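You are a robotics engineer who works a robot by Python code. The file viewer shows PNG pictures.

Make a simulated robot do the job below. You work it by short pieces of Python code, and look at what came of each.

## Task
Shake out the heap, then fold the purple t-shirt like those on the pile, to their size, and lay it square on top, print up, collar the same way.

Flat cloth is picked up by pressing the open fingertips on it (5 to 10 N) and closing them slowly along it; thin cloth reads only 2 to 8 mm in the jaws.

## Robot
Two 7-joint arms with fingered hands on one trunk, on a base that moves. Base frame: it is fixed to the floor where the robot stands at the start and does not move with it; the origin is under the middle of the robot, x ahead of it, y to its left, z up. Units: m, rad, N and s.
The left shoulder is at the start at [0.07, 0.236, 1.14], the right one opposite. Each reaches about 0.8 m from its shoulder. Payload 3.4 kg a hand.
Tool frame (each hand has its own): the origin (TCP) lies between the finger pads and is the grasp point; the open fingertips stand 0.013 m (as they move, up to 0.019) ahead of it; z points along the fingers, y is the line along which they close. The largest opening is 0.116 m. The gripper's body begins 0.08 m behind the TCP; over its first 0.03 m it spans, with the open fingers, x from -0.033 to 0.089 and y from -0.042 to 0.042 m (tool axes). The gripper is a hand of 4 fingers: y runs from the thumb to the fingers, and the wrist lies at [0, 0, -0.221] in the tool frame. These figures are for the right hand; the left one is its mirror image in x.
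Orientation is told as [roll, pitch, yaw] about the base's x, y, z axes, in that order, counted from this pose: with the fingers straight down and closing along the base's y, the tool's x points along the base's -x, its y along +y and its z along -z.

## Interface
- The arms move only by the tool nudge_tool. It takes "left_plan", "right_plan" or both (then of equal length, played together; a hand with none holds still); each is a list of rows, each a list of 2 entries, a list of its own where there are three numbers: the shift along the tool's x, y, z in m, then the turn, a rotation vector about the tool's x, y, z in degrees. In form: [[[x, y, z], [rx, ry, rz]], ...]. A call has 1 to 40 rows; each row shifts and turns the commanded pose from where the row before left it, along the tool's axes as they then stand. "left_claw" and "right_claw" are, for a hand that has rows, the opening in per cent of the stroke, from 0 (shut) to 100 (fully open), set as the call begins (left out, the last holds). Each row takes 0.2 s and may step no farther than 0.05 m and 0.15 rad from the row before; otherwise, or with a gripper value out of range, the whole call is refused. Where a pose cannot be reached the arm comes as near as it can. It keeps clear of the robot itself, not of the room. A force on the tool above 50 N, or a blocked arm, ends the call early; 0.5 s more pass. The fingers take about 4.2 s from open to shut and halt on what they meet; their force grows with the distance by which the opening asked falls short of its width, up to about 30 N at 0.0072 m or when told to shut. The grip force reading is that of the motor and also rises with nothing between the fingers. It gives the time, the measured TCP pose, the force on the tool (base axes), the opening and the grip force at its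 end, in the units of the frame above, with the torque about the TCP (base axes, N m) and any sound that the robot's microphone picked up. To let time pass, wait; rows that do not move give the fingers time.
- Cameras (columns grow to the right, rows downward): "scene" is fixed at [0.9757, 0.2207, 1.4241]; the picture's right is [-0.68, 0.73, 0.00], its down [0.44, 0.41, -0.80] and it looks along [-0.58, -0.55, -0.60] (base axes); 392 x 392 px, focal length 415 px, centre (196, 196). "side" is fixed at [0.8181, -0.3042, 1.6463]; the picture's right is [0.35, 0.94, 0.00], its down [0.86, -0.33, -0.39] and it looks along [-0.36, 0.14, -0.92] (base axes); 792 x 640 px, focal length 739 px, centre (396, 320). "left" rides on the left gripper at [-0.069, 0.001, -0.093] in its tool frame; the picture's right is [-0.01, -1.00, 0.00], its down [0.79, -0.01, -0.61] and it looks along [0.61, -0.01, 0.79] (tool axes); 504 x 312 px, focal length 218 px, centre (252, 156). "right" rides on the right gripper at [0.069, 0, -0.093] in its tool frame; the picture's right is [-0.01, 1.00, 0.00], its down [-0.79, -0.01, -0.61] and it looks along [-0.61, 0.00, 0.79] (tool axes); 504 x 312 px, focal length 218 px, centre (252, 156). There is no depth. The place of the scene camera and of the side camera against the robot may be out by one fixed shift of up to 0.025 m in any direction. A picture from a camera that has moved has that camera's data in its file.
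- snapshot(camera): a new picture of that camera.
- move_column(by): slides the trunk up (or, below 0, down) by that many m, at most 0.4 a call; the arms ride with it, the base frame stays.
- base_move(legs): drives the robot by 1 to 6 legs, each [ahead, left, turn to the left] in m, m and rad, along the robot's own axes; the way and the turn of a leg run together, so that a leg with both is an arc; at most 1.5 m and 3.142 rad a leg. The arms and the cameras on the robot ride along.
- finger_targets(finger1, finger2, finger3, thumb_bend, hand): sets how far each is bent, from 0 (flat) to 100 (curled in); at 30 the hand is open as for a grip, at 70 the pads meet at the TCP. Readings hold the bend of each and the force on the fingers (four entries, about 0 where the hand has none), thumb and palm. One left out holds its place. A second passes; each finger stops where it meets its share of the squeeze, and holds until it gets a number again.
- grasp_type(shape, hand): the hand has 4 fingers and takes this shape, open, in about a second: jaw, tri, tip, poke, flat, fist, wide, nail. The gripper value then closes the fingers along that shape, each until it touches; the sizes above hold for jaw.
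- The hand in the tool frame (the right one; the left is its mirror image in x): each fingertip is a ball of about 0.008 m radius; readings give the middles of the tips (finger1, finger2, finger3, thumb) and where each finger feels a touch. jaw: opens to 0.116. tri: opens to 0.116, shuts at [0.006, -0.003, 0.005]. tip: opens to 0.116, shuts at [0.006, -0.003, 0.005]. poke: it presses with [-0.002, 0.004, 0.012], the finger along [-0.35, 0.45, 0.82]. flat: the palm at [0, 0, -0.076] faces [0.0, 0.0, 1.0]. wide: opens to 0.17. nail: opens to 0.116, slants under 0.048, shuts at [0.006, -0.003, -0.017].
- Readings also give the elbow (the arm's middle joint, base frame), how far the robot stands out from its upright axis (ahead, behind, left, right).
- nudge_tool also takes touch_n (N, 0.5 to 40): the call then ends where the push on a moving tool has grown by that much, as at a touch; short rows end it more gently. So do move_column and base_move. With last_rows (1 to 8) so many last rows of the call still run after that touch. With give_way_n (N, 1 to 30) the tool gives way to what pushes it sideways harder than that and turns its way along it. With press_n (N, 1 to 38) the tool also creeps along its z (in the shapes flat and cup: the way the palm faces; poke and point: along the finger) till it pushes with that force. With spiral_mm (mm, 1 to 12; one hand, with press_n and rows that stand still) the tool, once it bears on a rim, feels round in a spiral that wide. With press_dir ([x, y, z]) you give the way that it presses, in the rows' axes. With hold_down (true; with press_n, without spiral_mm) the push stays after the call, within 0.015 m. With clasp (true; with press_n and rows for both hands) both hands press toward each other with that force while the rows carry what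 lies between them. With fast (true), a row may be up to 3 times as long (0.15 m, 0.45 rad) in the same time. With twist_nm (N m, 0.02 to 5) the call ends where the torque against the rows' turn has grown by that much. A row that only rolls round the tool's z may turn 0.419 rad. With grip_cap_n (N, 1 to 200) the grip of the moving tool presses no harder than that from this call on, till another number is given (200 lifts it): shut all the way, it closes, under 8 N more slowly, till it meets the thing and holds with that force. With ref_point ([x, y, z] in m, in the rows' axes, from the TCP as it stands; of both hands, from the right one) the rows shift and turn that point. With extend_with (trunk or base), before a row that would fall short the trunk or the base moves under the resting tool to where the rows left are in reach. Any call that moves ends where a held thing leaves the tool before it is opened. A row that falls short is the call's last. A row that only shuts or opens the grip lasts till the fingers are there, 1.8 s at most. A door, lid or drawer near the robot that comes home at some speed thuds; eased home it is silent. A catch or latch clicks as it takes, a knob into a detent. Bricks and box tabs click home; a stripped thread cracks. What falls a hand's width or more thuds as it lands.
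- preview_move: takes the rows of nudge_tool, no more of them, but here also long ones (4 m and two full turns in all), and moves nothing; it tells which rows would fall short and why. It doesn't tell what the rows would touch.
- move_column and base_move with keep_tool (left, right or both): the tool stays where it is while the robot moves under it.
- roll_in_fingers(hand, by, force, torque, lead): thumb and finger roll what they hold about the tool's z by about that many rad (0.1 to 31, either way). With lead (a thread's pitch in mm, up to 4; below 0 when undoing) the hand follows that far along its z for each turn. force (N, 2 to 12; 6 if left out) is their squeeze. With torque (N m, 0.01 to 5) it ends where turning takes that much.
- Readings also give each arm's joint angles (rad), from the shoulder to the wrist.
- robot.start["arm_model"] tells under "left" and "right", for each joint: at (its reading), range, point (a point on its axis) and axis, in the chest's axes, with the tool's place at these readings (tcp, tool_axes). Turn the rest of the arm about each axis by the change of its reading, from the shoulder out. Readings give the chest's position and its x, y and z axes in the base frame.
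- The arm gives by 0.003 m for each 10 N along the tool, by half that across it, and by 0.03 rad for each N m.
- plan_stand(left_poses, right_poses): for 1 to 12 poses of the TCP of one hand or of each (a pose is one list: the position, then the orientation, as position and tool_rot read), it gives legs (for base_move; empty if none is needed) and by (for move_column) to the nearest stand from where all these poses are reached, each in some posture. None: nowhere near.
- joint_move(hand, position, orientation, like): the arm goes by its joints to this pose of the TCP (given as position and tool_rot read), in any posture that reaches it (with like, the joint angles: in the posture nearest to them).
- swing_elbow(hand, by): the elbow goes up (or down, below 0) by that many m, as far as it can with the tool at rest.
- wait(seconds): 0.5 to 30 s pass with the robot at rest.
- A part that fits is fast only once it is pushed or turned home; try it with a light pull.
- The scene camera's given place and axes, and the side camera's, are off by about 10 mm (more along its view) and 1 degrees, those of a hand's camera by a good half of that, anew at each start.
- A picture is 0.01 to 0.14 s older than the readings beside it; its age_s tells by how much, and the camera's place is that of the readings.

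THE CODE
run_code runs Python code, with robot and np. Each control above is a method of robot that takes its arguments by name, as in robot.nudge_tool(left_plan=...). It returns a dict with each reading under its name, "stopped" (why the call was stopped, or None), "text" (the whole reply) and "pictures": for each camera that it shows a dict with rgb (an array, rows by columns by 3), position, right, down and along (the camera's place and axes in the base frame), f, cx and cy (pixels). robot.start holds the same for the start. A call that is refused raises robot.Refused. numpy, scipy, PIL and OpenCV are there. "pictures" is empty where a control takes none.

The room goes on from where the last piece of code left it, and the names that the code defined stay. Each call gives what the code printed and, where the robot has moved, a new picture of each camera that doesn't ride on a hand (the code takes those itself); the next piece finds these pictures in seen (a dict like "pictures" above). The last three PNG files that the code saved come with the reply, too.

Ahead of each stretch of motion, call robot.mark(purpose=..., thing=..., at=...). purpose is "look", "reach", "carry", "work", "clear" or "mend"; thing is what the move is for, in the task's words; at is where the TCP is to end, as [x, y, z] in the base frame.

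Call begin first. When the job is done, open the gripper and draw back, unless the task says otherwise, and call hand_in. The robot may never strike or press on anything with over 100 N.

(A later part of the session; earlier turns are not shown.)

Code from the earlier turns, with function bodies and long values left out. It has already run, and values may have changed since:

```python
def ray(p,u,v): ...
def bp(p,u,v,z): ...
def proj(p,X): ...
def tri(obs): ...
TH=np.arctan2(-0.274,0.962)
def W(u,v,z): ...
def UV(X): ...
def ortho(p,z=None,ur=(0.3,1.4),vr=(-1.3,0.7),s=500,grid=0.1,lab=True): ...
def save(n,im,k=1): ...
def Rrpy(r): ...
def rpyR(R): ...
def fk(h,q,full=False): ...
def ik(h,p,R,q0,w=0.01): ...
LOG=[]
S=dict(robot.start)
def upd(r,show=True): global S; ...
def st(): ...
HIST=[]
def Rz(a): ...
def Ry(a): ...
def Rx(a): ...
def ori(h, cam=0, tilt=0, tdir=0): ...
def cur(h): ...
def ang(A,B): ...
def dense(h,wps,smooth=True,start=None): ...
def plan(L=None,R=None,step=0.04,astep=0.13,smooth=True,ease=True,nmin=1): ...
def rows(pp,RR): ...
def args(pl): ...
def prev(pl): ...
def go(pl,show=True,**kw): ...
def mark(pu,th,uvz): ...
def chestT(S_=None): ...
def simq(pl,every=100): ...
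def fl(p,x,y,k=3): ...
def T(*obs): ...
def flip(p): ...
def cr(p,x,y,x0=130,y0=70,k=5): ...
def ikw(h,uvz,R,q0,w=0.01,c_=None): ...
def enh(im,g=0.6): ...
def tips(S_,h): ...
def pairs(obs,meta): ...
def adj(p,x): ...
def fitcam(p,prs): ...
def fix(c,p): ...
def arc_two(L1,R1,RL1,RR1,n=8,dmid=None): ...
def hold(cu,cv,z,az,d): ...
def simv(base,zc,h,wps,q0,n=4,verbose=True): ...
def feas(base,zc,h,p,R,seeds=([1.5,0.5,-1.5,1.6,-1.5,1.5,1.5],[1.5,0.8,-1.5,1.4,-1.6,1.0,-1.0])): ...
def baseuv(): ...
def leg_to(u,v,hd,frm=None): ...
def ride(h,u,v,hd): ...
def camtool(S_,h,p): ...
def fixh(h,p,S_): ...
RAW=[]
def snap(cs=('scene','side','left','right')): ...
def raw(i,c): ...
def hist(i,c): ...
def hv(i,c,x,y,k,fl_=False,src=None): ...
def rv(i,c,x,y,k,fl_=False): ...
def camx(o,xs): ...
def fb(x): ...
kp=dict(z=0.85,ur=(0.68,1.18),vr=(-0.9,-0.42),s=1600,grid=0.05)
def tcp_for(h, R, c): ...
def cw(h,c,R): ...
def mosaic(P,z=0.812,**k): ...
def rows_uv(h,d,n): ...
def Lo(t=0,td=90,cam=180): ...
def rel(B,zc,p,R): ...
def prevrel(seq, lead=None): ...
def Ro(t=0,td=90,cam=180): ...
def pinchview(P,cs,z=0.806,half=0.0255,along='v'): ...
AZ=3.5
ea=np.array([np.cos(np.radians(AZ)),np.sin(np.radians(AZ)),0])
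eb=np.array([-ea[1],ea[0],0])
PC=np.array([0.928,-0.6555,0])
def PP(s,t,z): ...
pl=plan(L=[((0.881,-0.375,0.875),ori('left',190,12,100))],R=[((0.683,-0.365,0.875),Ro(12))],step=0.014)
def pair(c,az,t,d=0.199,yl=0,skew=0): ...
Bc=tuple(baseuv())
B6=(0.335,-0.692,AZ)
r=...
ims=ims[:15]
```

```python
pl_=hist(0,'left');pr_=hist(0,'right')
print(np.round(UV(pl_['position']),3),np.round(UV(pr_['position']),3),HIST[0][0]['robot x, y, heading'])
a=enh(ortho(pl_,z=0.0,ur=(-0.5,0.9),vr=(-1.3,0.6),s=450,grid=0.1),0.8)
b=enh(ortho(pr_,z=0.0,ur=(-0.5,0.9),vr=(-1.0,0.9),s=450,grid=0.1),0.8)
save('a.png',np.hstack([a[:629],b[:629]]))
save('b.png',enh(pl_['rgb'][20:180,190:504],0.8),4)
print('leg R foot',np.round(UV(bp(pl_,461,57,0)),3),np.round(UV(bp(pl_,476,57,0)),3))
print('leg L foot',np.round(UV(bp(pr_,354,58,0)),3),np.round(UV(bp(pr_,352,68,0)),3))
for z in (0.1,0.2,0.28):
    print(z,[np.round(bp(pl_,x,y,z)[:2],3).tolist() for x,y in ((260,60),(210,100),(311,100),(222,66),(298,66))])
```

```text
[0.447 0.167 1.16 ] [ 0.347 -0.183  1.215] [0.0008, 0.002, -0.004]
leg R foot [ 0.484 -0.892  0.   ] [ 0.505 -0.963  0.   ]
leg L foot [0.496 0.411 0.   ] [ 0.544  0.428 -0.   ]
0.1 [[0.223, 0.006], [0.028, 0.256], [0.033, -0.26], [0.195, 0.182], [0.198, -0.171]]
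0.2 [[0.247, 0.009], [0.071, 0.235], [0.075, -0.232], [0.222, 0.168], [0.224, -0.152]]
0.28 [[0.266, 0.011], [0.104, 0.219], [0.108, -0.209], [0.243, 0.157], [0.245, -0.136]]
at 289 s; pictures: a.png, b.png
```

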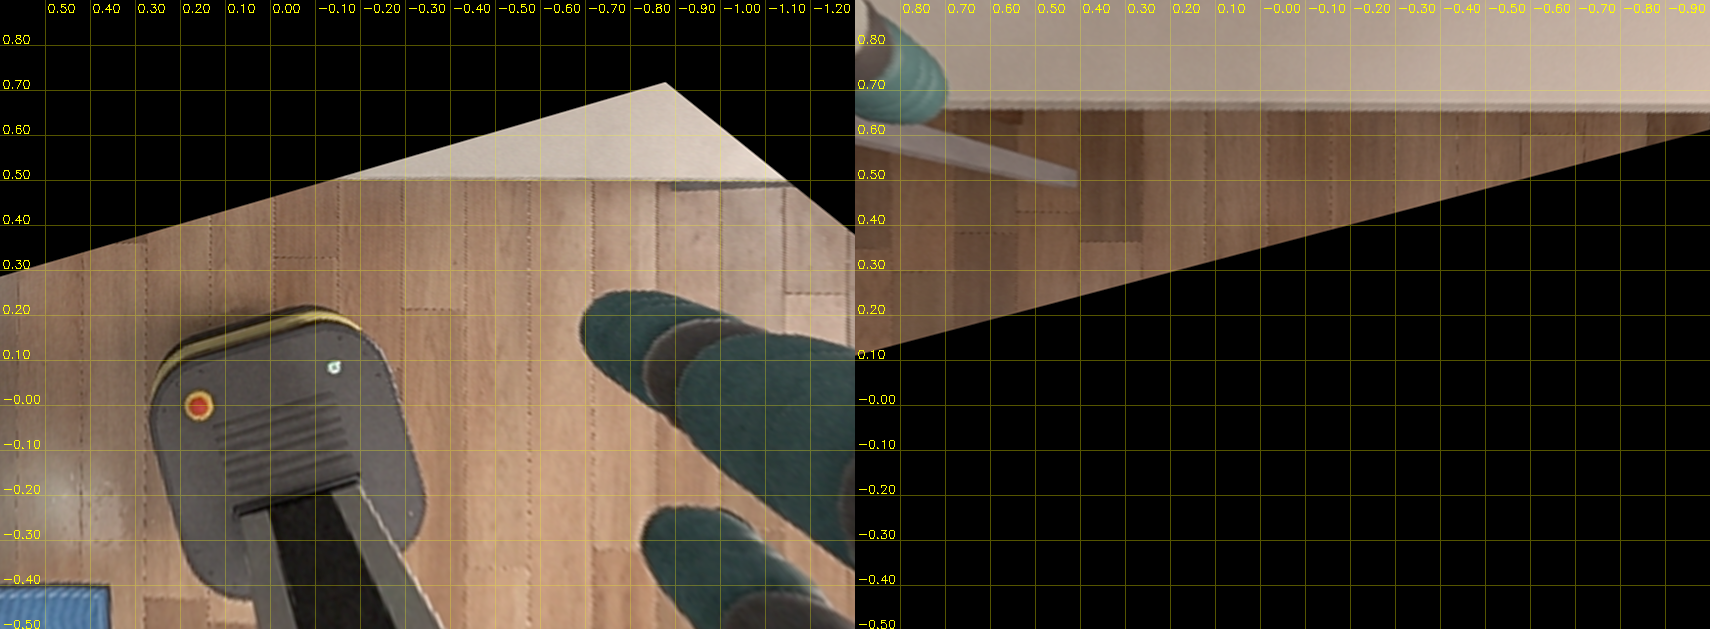

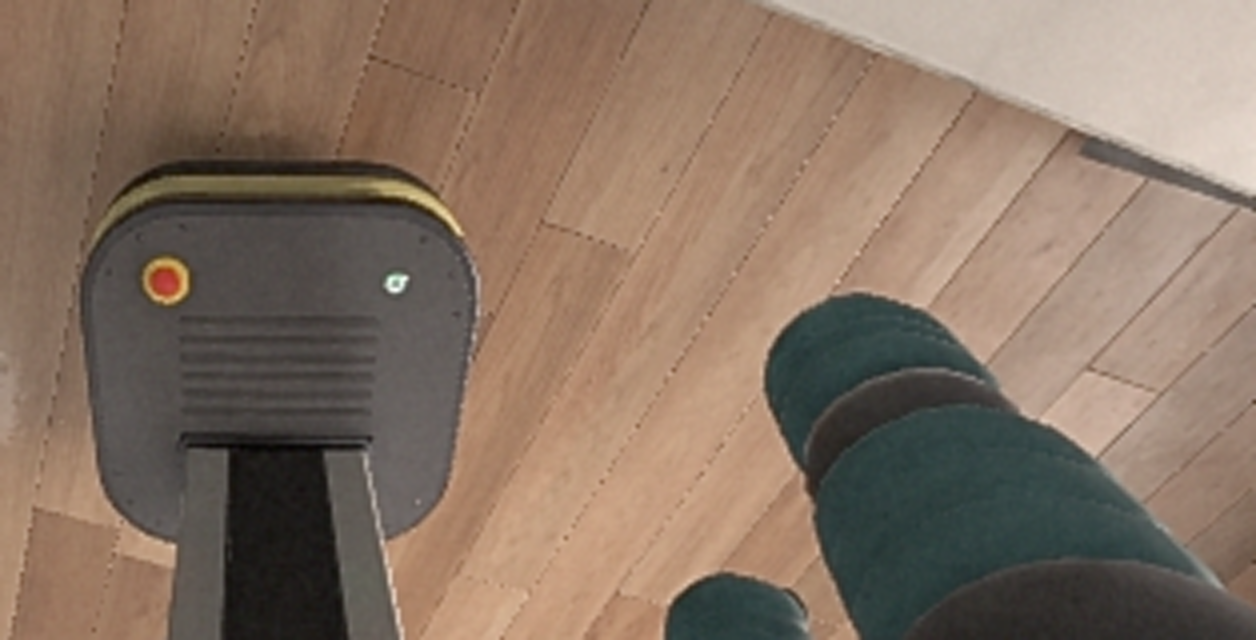

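```python
B6=(0.335,-0.585,-3);zc=1.246;dz=0.09
mid=PP(-0.06,0,1.205)
cL,cR=pair(mid,AZ,35)
c1=(rel(B6,zc,*cL),rel(B6,zc,*cR))   # same posture at the present stand (z relative to the present chest height)
c1=[(np.array(p)+[0,0,dz],R) for p,R in c1];print(np.round(c1[0][0],3),np.round(c1[1][0],3))
seq=[pair((0.7825,-0.370,0.872+dz),-92,-12,yl=10),pair((0.785,-0.335,1.09),-85,0,yl=5),pair((0.80,-0.38,1.185),-52,20),c1]
qs={}
for k,h in enumerate(('left','right')):
    qs[h],_=simv(Bc,zc,h,[s[k] for s in seq],S[h+'_joint angles'],n=6)
seq2=[pair(mid,AZ,35),pair(PP(0.16,0,1.18),AZ,46),pair(PP(0.02,0,1.03),AZ,42),pair(PP(-0.13,0,0.88),AZ,35),pair(PP(-0.165,0,0.885),AZ,25)]
for k,h in enumerate(('left','right')):
    simv(B6,zc,h,[s[k] for s in seq2],qs[h],n=6)
```

```text
[ 0.858 -0.409  1.205] [ 0.839 -0.607  1.205]
   l [ 0.88 -0.37  0.96] q [ 1.45  0.19 -1.61  1.05 -1.71  1.66 -0.35] err 0.000 reach 0.528 wrist(ch) [ 0.56  0.05 -0.07] elb z 1.21
   l [ 0.88 -0.33  1.09] q [ 1.59  0.52 -1.39  1.39 -1.59  1.76 -0.32] err 0.000 reach 0.480 wrist(ch) [0.53 0.14 0.07] elb z 1.26
   l [ 0.88 -0.32  1.18] q [ 1.64  0.75 -1.21  1.68 -1.55  1.63  0.24] err 0.000 reach 0.429 wrist(ch) [0.47 0.19 0.15] elb z 1.27
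   l [ 0.86 -0.41  1.21] q [ 1.76  0.41 -1.34  1.77 -1.96  1.76  1.38] err 0.000 reach 0.411 wrist(ch) [0.4  0.04 0.14] elb z 1.30
   r [ 0.68 -0.37  0.96] q [ 1.27  0.31 -1.51  1.9  -1.82  1.42 -0.18] err 0.000 reach 0.384 wrist(ch) [ 0.35  0.01 -0.07] elb z 1.17
   r [ 0.69 -0.34  1.09] q [ 1.54  0.03 -1.35  1.7  -1.57  1.8  -0.2 ] err 0.000 reach 0.424 wrist(ch) [0.34 0.08 0.07] elb z 1.24
   r [ 0.72 -0.44  1.18] q [ 1.94  0.19 -1.46  1.75 -1.45  1.9  -0.91] err 0.000 reach 0.415 wrist(ch) [0.34 0.04 0.15] elb z 1.35
   r [ 0.84 -0.61  1.21] q [ 1.87  0.8  -1.48  1.88 -1.78  1.45 -2.16] err 0.000 reach 0.388 wrist(ch) [ 0.42 -0.16  0.14] elb z 1.31
   l [ 0.86 -0.56  1.2 ] q [ 1.76  0.41 -1.34  1.77 -1.96  1.76  1.38] err 0.000 reach 0.411 wrist(ch) [0.4  0.04 0.14] elb z 1.30
   l [ 1.08 -0.55  1.18] q [ 1.73  0.09 -1.55  0.79 -2.09  1.17  0.91] err 0.000 reach 0.554 wrist(ch) [0.59 0.06 0.09] elb z 1.29
   l [ 0.94 -0.55  1.03] q [ 1.54  0.41 -1.7   1.63 -2.34  1.32  1.49] err 0.000 reach 0.438 wrist(ch) [ 0.46  0.05 -0.05] elb z 1.24
   l [ 0.79 -0.56  0.88] q [ 1.24  0.41 -1.85  1.91 -2.62  1.43  1.84] err 0.000 reach 0.381 wrist(ch) [ 0.33  0.03 -0.18] elb z 1.15
   l [ 0.76 -0.57  0.88] q [ 1.26  0.43 -1.8   1.96 -2.41  1.44  1.8 ] err 0.000 reach 0.369 wrist(ch) [ 0.33  0.03 -0.16] elb z 1.16
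   r [ 0.87 -0.76  1.2 ] q [ 1.87  0.8  -1.48  1.88 -1.78  1.45 -2.16] err 0.000 reach 0.388 wrist(ch) [ 0.42 -0.16  0.14] elb z 1.31
   r [ 1.09 -0.75  1.18] q [ 1.73  0.23 -1.56  0.78 -1.86  0.99 -2.62] err 0.000 reach 0.556 wrist(ch) [ 0.61 -0.14  0.09] elb z 1.29
   r [ 0.95 -0.75  1.03] q [ 1.56  0.7  -1.71  1.7  -2.26  1.02 -2.01] err 0.000 reach 0.424 wrist(ch) [ 0.48 -0.15 -0.05] elb z 1.24
   r [ 0.8  -0.76  0.88] q [ 1.23  0.89 -1.83  2.06 -2.68  1.06 -1.69] err 0.000 reach 0.346 wrist(ch) [ 0.35 -0.17 -0.18] elb z 1.18
   r [ 0.77 -0.76  0.88] q [ 1.28  0.92 -1.82  2.12 -2.43  1.13 -1.8 ] err 0.000 reach 0.332 wrist(ch) [ 0.35 -0.17 -0.16] elb z 1.19
at 289 s; pictures: none, as the robot has not moved
```

```python
mark('carry','purple t-shirt',PP(-0.135,0,0.88))
upd(robot.move_column(by=0.09),False)
wp=[pair((0.785,-0.325,1.08),-87,-2,yl=6),pair((0.79,-0.34,1.16),-74,9,yl=2),pair((0.80,-0.38,1.19),-52,20)]
pl=plan(L=[w[0] for w in wp],R=[w[1] for w in wp],step=0.025,astep=0.075)
print('gap',np.round(np.linalg.norm(pl['left'][0]-pl['right'][0],axis=1),3))
r=prev(pl);simq(pl)
if 'every row is in reach' in r['text']:
    go(pl)
    P=snap()
    save('c.png',np.vstack([enh(P['left']['rgb'],0.7),enh(P['right']['rgb'],0.7)]),2)
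    save('b.png',enh(P['scene']['rgb'][0:260,0:260],0.7),4)
```

```text
gap [0.198 0.199 0.199 0.199 0.199 0.199 0.199 0.199 0.199 0.199 0.199 0.199
 0.198 0.198 0.199 0.199]
rows 15
every row is in reach
left fingertips at the last pose, as now bent (base frame): [[0.771, -0.529, 1.181], [0.735, -0.542, 1.182], [0.742, -0.559, 1.19], [0.776, -0.543, 1.188]]
right fingertips at the last pose, as now bent (base frame): [[0.595, -0.625, 1.192], [0.558, -0.636, 1.191], [0.552, -0.621, 1.184], [0.588, -0.609, 1.186]]
left end [ 1.64  0.75 -1.18  1.69 -1.56  1.66  0.25] maxerr 0.0
right end [ 1.96  0.2  -1.45  1.76 -1.43  1.91 -0.9 ] maxerr 0.0
t 295.3 stopped None base [0.225, -0.4287, -0.488] chest [ 0.338 -0.348  1.246]
  left uvz [ 0.8784 -0.3177  1.1905] z [ 0.2  -0.27 -0.94] x [-0.79 -0.61  0.  ] F [-0.2, -1.5, -1.3] w 0.0015 gf 29.8 q [ 1.7   0.77 -1.26  1.69 -1.51  1.62  0.24] elb [ 0.7  -0.01  1.28]
  right uvz [ 0.7213 -0.4413  1.1914] z [ 0.2  -0.27 -0.94] x [ 0.79  0.61 -0.01] F [1.4, 1.2, -0.6] w 0.0068 gf 30.1 q [ 2.14  0.2  -1.61  1.75 -1.29  1.76 -0.94] elb [ 0.57 -0.67  1.39]
at 296 s; pictures: scene, side, c.png, b.png
```

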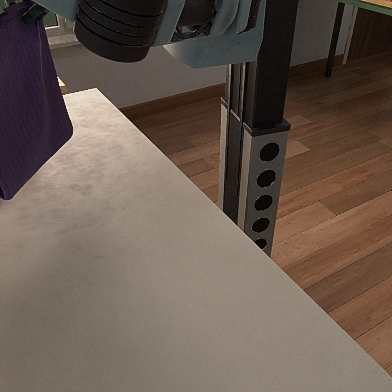

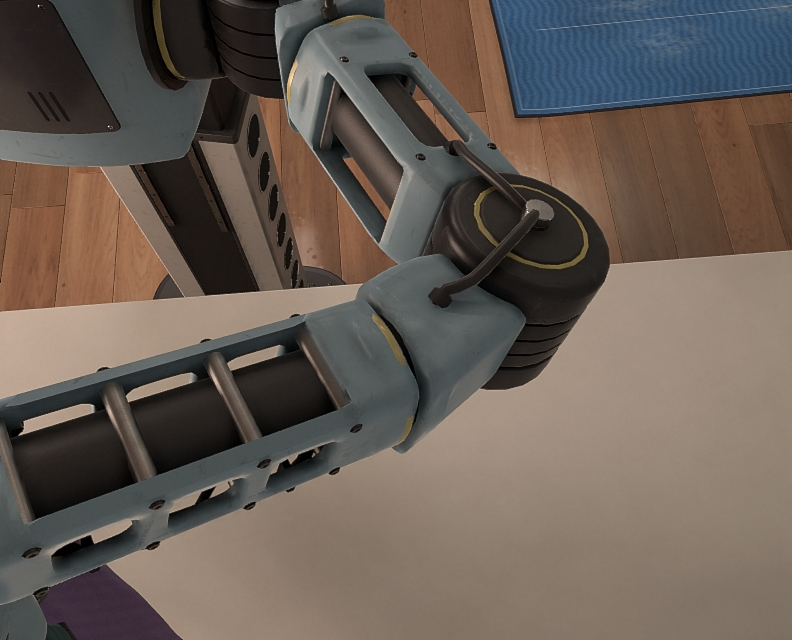

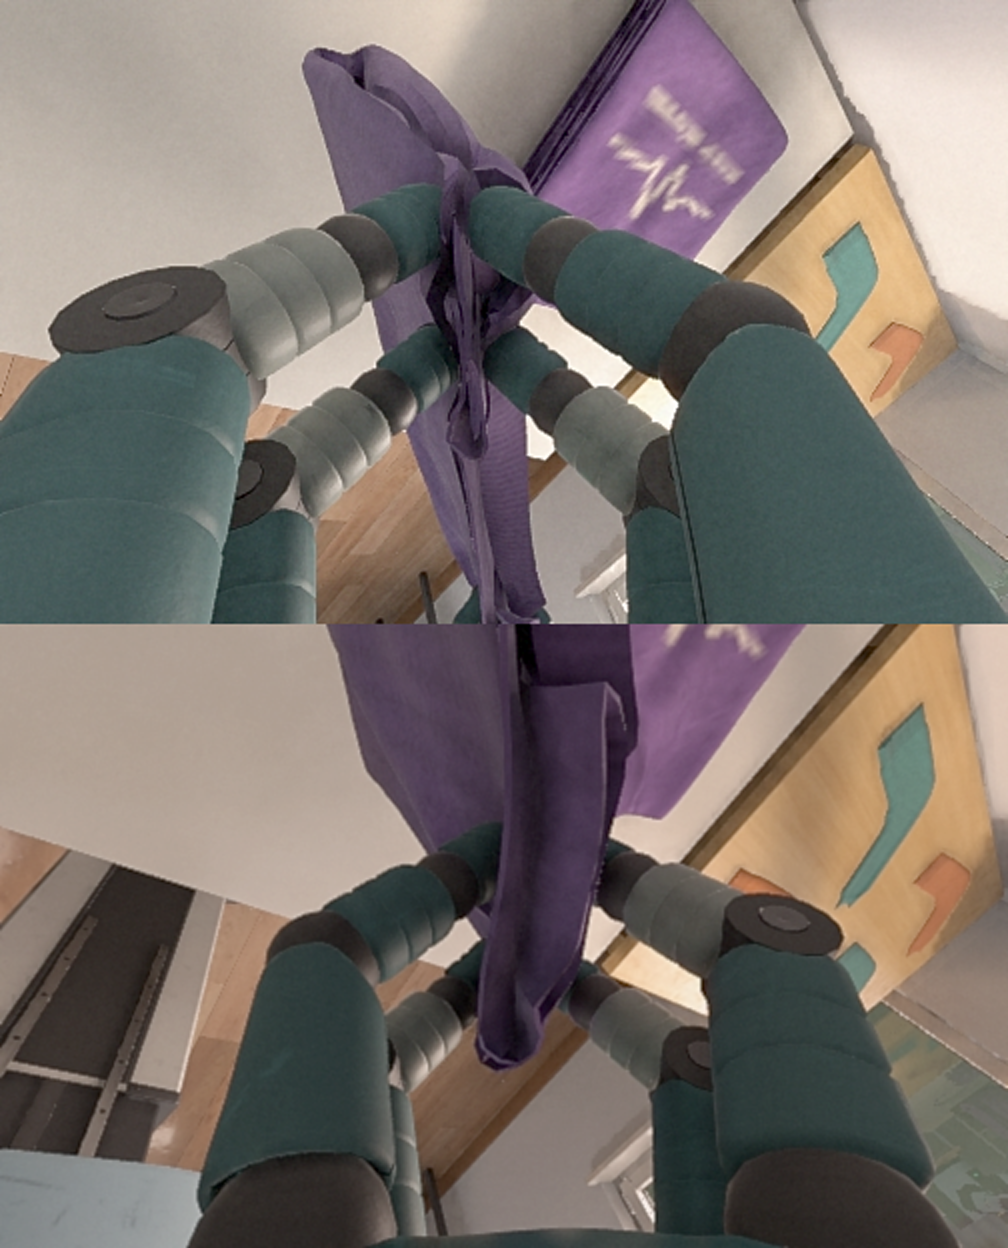

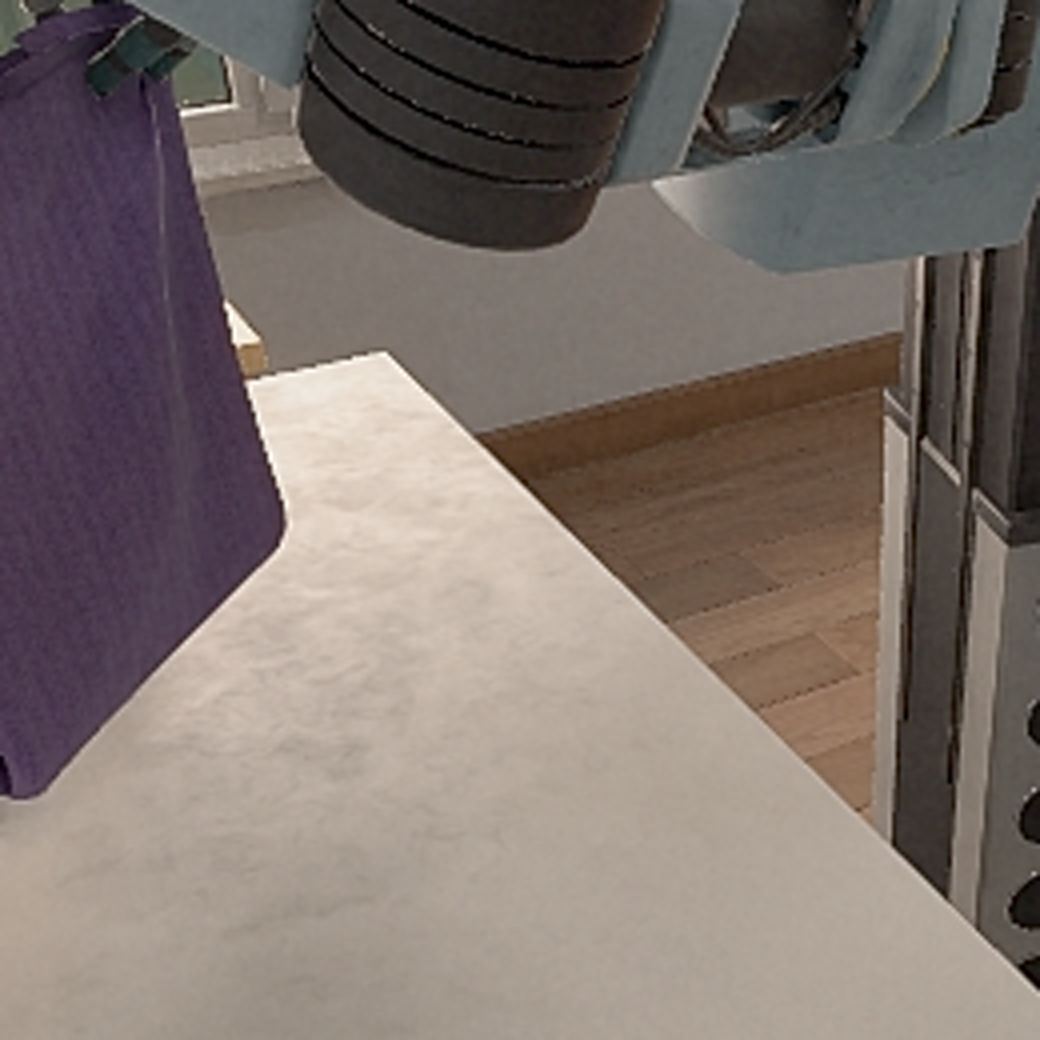

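```python
P=snap();Phang=P
T((P['scene'],8,199),(P['left'],162,30))
# bottom corners on the vertical plane through the two pinches
pL=cur('left')[0];pR=cur('right')[0];n=np.cross(pR-pL,[0,0,1]);n/=np.linalg.norm(n)
for x,y in ((9,199),(71.5,134),(40,166)):
    o,d=ray(P['scene'],x,y);X=o+d*((pL-o)@n)/(d@n);print(np.round(UV(X),3))
a=enh(ortho(P['left'],**kp),0.8);b=enh(ortho(hist(2,'right'),**kp),0.8)
save('a.png',np.hstack([a,b]))
save('b.png',enh(P['left']['rgb'][0:160,130:440],0.8),4)
```

```text
[ 0.875 -0.281  0.895] [array([ 0.1, -0. ]), array([ 0. , -0.1])]
[ 0.872 -0.322  0.867]
[ 0.684 -0.47   0.896]
[ 0.786 -0.39   0.882]
at 296 s; pictures: a.png, b.png
```

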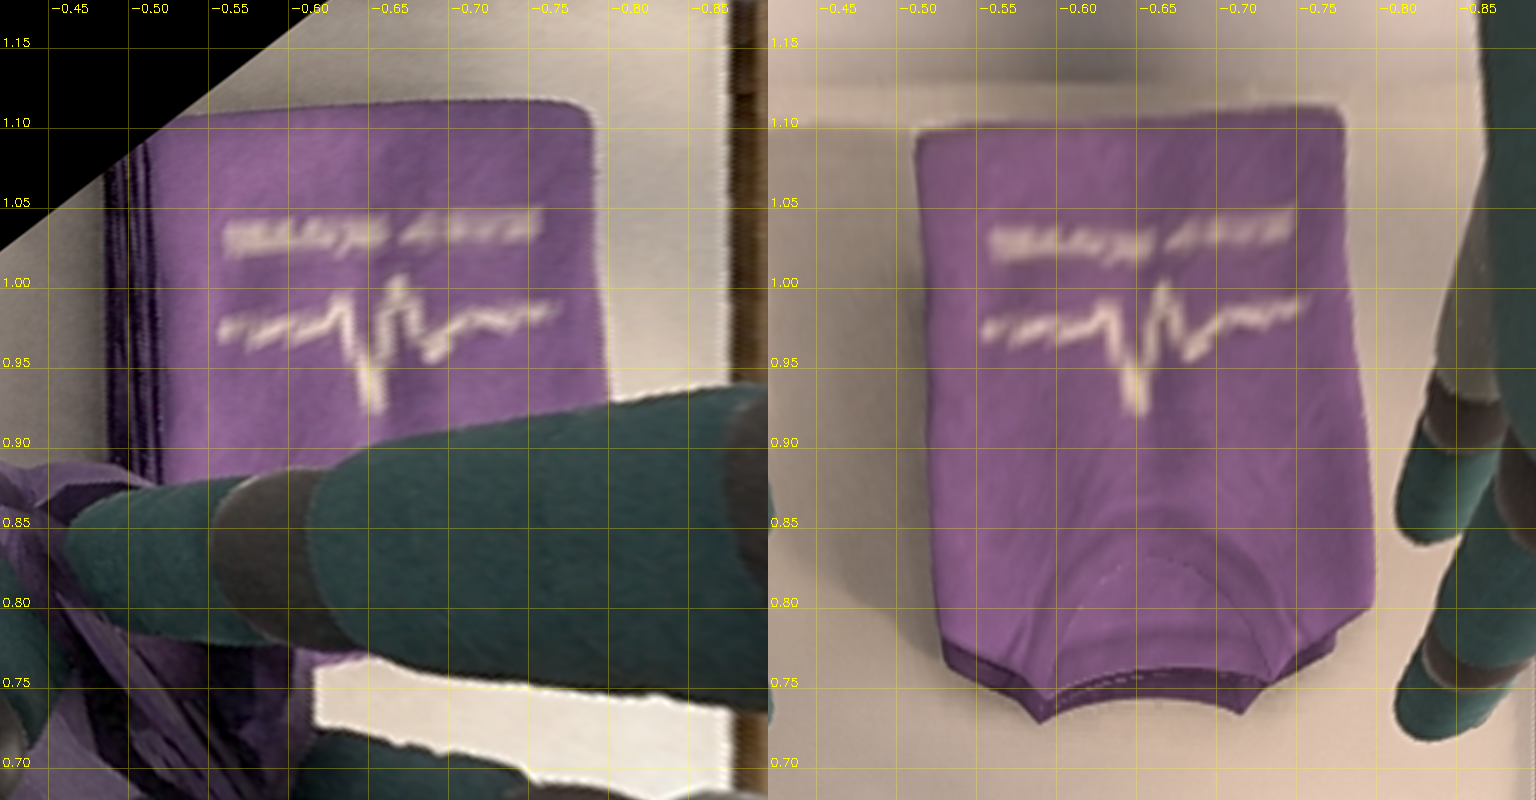

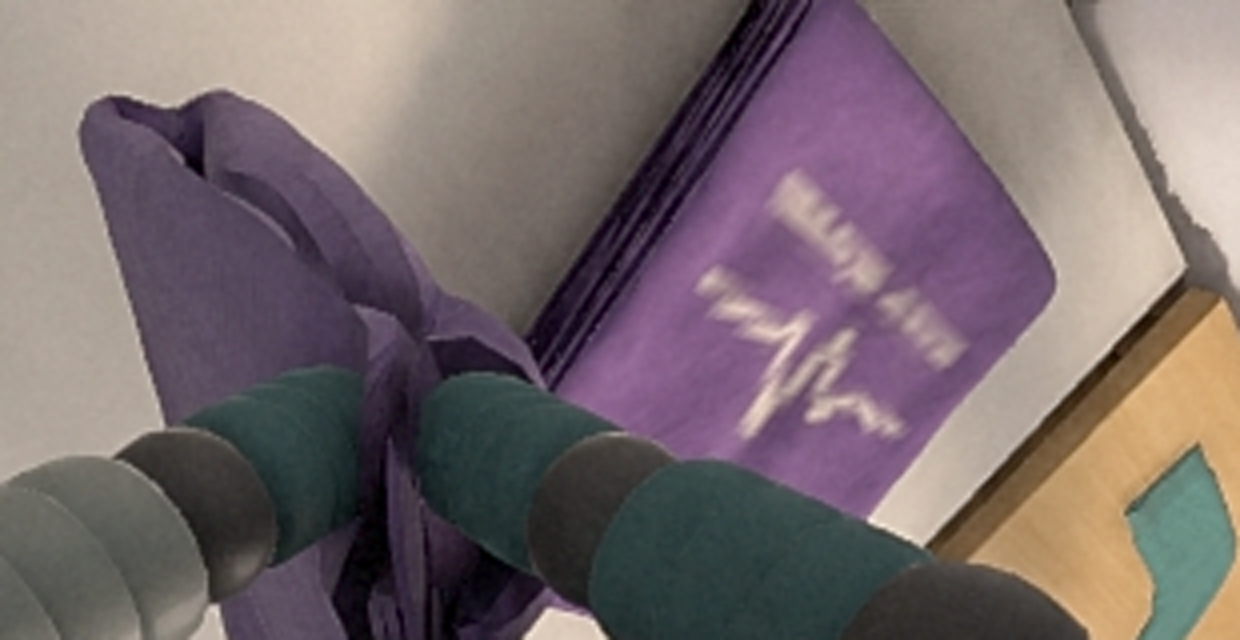

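```python
B6=(0.348,-0.585,-3);zc=1.246
mid=PP(-0.03,0,1.20)
c1=[rel(B6,zc,*w) for w in pair(mid,AZ,36)]
cm=(np.array(c1[0][0])+np.array(c1[1][0]))/2;d=np.array(c1[0][0])-np.array(c1[1][0]);az1=np.degrees(np.arctan2(-d[0],d[1]));print(cm,az1)
c0=np.array([0.80,-0.38,1.19])
wp=[pair(c0+(cm-c0)*s+[0,0,0.006*np.sin(np.pi*s)],-52+(az1+52)*s,20+16*s) for s in (0.25,0.5,0.75,1.0)]
pl=plan(L=[w[0] for w in wp],R=[w[1] for w in wp],step=0.022,astep=0.07)
r=prev(pl);simq(pl)
if 'every row is in reach' in r['text']:
    go(pl)
    upd(robot.base_move(legs=[leg_to(*B6)]));print(baseuv())
    if not S['stopped']:
        w=pair(PP(0.17,0,1.182),AZ,46)
        pl=plan(L=[w[0]],R=[w[1]],step=0.018)
        r=prev(pl);simq(pl)
        if 'every row is in reach' in r['text']:
            go(pl)
    P=snap(('left','right'))
    save('c.png',np.vstack([enh(P['left']['rgb'],0.7),enh(P['right']['rgb'],0.7)]),2)
```

```text
[ 0.86562458 -0.50873386  1.1999    ] -5.5621533176221565
rows 13
every row is in reach
left fingertips at the last pose, as now bent (base frame): [[0.729, -0.614, 1.188], [0.715, -0.649, 1.189], [0.729, -0.654, 1.201], [0.74, -0.618, 1.199]]
right fingertips at the last pose, as now bent (base frame): [[0.676, -0.805, 1.204], [0.658, -0.839, 1.202], [0.645, -0.834, 1.191], [0.661, -0.798, 1.194]]
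left end [ 1.81  0.42 -1.43  1.74 -1.94  1.68  1.38] maxerr 0.0
right end [ 2.07  0.78 -1.74  1.84 -1.7   1.28 -2.15] maxerr 0.0
t 299.6 stopped None base [0.225, -0.4287, -0.488] chest [ 0.338 -0.35   1.246]
  left uvz [ 0.8761 -0.4104  1.1997] z [ 0.59 -0.05 -0.81] x [-0.09 -1.    0.  ] F [0.4, -0.7, -1.5] w 0.0015 gf 29.9 q [ 1.8   0.42 -1.41  1.75 -1.95  1.69  1.38] elb [ 0.72 -0.1   1.31]
  right uvz [ 0.857  -0.6071  1.1997] z [ 0.59 -0.05 -0.81] x [0.09 1.   0.  ] F [1.8, 1.1, -0.9] w 0.0068 gf 29.8 q [ 2.    0.78 -1.66  1.85 -1.74  1.32 -2.15] elb [ 0.51 -0.8   1.33]
t 302.0 stopped None base [0.1693, -0.6593, -0.331] chest [ 0.35  -0.589  1.246]
  left uvz [ 0.8913 -0.5649  1.1994] z [ 0.59  0.04 -0.81] x [ 0.06 -1.   -0.  ] F [0.4, -0.9, -1.8] w 0.0015 gf 30.1 q [ 1.8   0.42 -1.41  1.75 -1.95  1.69  1.38] elb [ 0.69 -0.28  1.31]
  right uvz [ 0.903  -0.7621  1.1992] z [ 0.59  0.04 -0.81] x [-0.06  1.    0.01] F [1.3, 1.0, -0.7] w 0.0068 gf 29.6 q [ 2.    0.78 -1.66  1.85 -1.74  1.32 -2.15] elb [ 0.59 -1.01  1.33]
[ 0.34342552 -0.58770562 -3.06671593]
rows 12
every row is in reach
left fingertips at the last pose, as now bent (base frame): [[0.898, -0.803, 1.169], [0.889, -0.84, 1.169], [0.902, -0.842, 1.184], [0.907, -0.806, 1.182]]
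right fingertips at the last pose, as now bent (base frame): [[0.871, -1.0, 1.188], [0.86, -1.037, 1.185], [0.85, -1.035, 1.172], [0.859, -0.996, 1.175]]
left end [ 1.75  0.14 -1.58  0.87 -2.07  1.18  0.94] maxerr 0.0
right end [ 1.79  0.24 -1.7   0.81 -1.76  0.95 -2.57] maxerr 0.0
t 306.6 stopped None base [0.1693, -0.6593, -0.331] chest [ 0.351 -0.588  1.246]
  left uvz [ 1.0911 -0.545   1.1827] z [ 0.72  0.04 -0.7 ] x [ 0.06 -1.    0.  ] F [0.5, -1.2, -2.1] w 0.0015 gf 29.9 q [ 1.71  0.16 -1.49  0.9  -2.15  1.22  0.93] elb [ 0.7  -0.36  1.29]
  right uvz [ 1.103  -0.7431  1.1828] z [ 0.72  0.04 -0.7 ] x [-0.06  1.   -0.  ] F [2.1, 1.6, -1.0] w 0.0068 gf 29.9 q [ 1.78  0.26 -1.66  0.85 -1.81  0.98 -2.56] elb [ 0.67 -0.88  1.3 ]
at 307 s; pictures: scene, side, c.png
```

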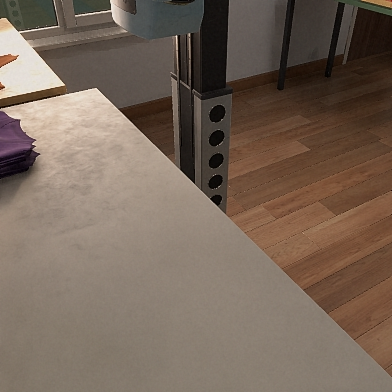

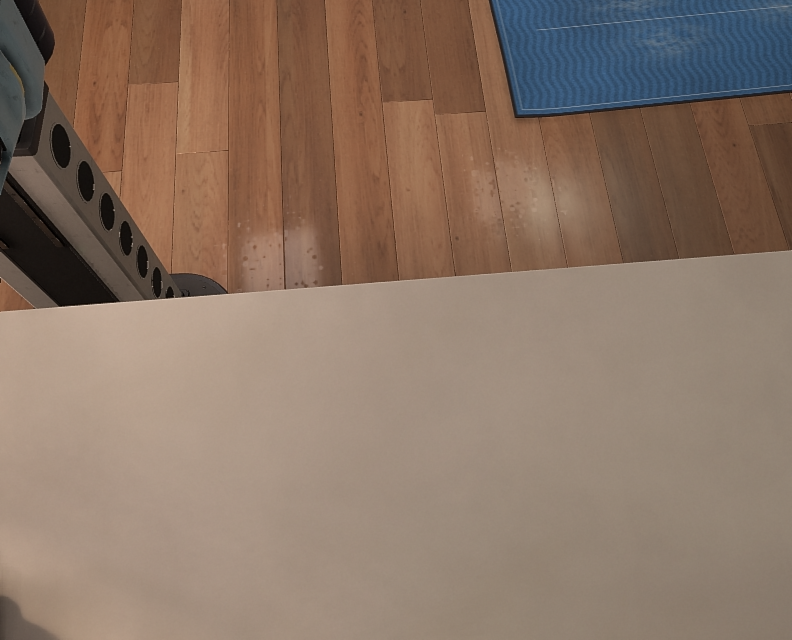

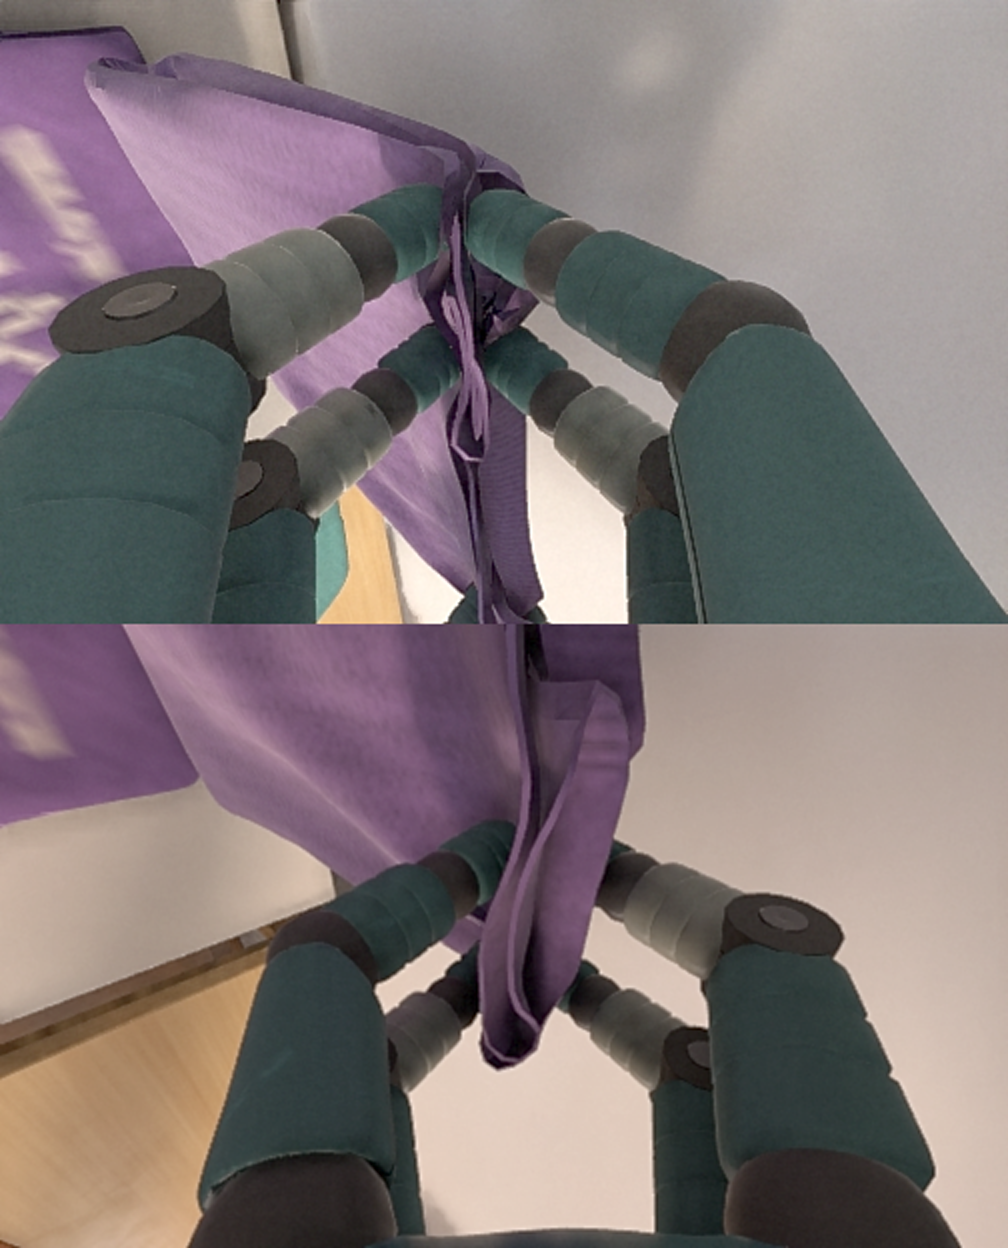

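```python
P=snap(('left','right'));Pfar=P
def ST(X):
    d=UV(X)-PC;return np.round([d@ea,d@eb,UV(X)[2]],3)
for z in (0.875,0.885,0.895):
    print(z,'L rear',ST(bp(P['left'],44,36,z)),'L front',ST(bp(P['left'],88,28,z)),'R rear',ST(bp(P['right'],110,92,z)))
print('pile FL',ST(bp(P['left'],66,19,0.852)),'pile FR',ST(bp(P['right'],99,79,0.852)),'edge',ST(bp(P['left'],2,22,0.852)),ST(bp(P['right'],2,100,0.852)))
k=dict(z=0.855,ur=(0.9,1.2),vr=(-0.86,-0.44),s=1800,grid=0.02)
save('a.png',np.hstack([enh(ortho(P['left'],**k),0.8),enh(ortho(P['right'],**k),0.8)]))
save('b.png',np.vstack([enh(P['left']['rgb'][0:130,0:260],0.8),enh(P['right']['rgb'][0:130,0:260],0.8)]),4)
```

```text
0.875 L rear [0.141 0.121 0.875] L front [0.187 0.126 0.875] R rear [ 0.181 -0.149  0.875]
0.885 L rear [0.14  0.123 0.885] L front [0.185 0.127 0.885] R rear [ 0.179 -0.146  0.885]
0.895 L rear [0.139 0.124 0.895] L front [0.183 0.128 0.895] R rear [ 0.177 -0.143  0.895]
pile FL [0.172 0.135 0.852] pile FR [ 0.179 -0.135  0.852] edge [0.113 0.135 0.852] [ 0.072 -0.133  0.852]
at 307 s; pictures: a.png, b.png
```

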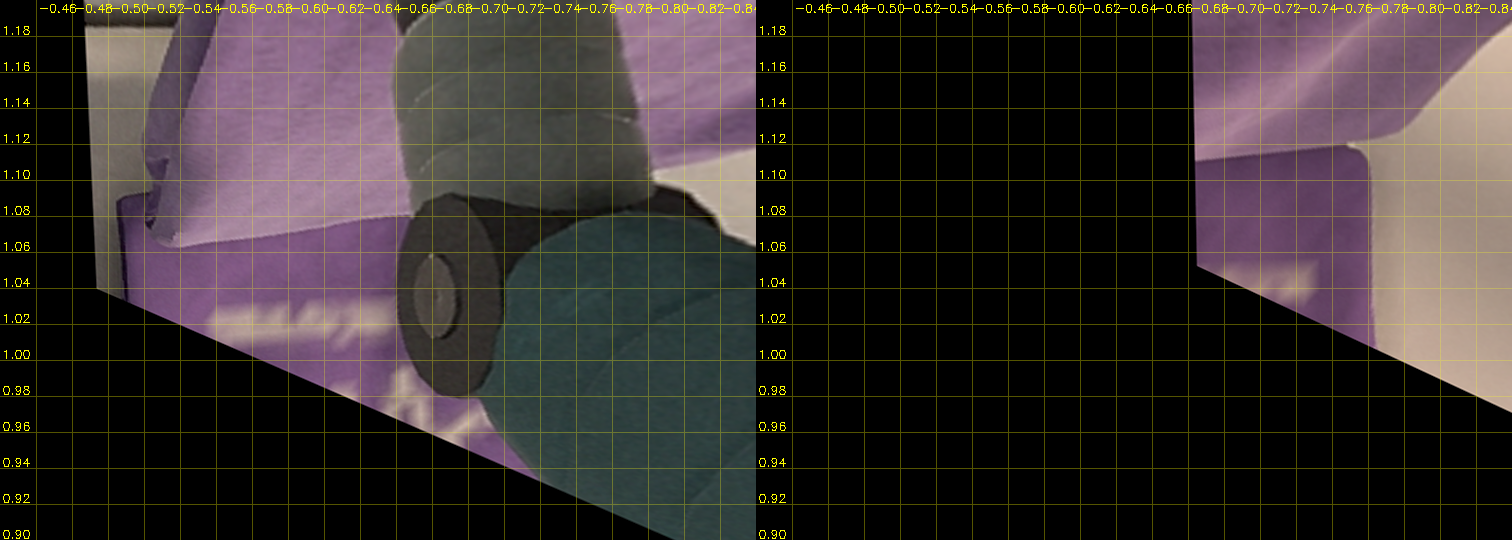

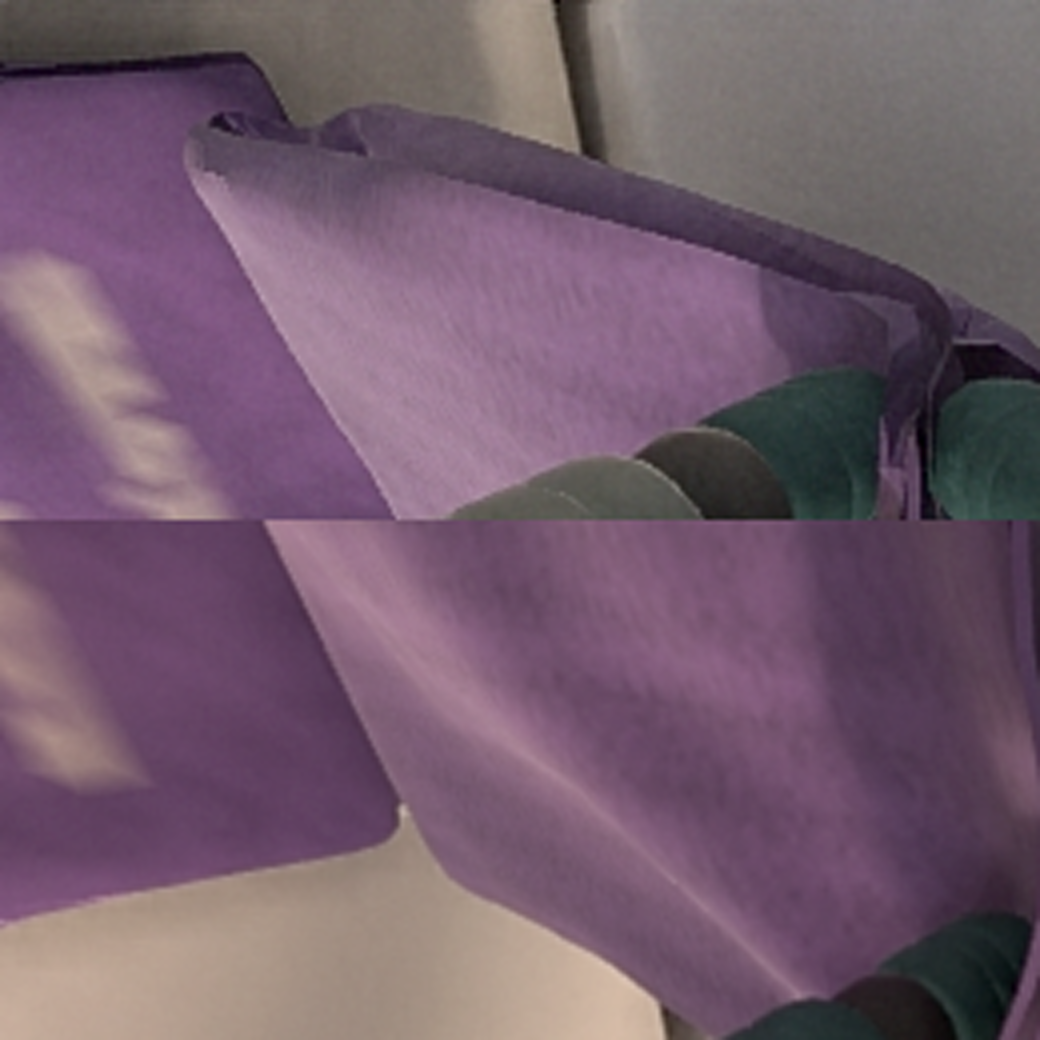

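```python
def LW(s,t,z,tilt,yaw=0): return (PP(s,t,z),ori('left',AZ-90+yaw,tilt,AZ+yaw))
def RW(s,t,z,tilt,yaw=0): return (PP(s,t,z),ori('right',AZ-90+yaw,tilt,AZ+yaw))
pl=plan(L=[LW(0.172,0.104,1.178,46,-3),LW(0.168,0.104,1.160,46,-3),LW(0.127,0.103,1.136,46,-2),LW(0.06,0.101,1.080,45)],
        R=[RW(0.150,-0.094,1.170,44,-3),RW(0.146,-0.094,1.148,44,-3),RW(0.116,-0.095,1.124,45,-2),RW(0.06,-0.097,1.068,45)],step=0.011)
r=prev(pl);simq(pl)
if 'every row is in reach' in r['text']:
    go(pl)
    P=snap(('left','right'))
    k=dict(z=0.86,ur=(0.9,1.2),vr=(-0.86,-0.44),s=1800,grid=0.02)
    save('a.png',np.hstack([enh(ortho(P['left'],**k),0.8),enh(ortho(P['right'],**k),0.8)]))
    save('c.png',np.vstack([enh(P['left']['rgb'],0.7),enh(P['right']['rgb'],0.7)]),2)
```

```text
rows 17
every row is in reach
left fingertips at the last pose, as now bent (base frame): [[0.792, -0.779, 1.066], [0.783, -0.816, 1.066], [0.795, -0.818, 1.081], [0.801, -0.782, 1.078]]
right fingertips at the last pose, as now bent (base frame): [[0.767, -0.976, 1.073], [0.755, -1.012, 1.071], [0.743, -1.009, 1.057], [0.753, -0.971, 1.06]]
left end [ 1.61  0.42 -1.64  1.59 -2.31  1.33  1.41] maxerr 0.0
right end [ 1.69  0.64 -1.79  1.63 -2.19  0.97 -2.01] maxerr 0.0
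t 311.8 stopped None base [0.1693, -0.6593, -0.331] chest [ 0.35  -0.588  1.246]
  left uvz [ 0.982  -0.5506  1.0795] z [ 0.7   0.05 -0.71] x [ 0.06 -1.   -0.  ] F [0.7, -1.5, -2.0] w 0.0015 gf 29.8 q [ 1.57  0.42 -1.59  1.6  -2.35  1.36  1.39] elb [ 0.69 -0.28  1.24]
  right uvz [ 0.9946 -0.7482  1.0675] z [ 0.71  0.04 -0.71] x [-0.05  1.    0.  ] F [2.2, 1.6, -0.2] w 0.0068 gf 30.6 q [ 1.73  0.63 -1.84  1.64 -2.17  0.95 -1.97] elb [ 0.63 -0.98  1.28]
at 312 s; pictures: scene, side, a.png, c.png
```

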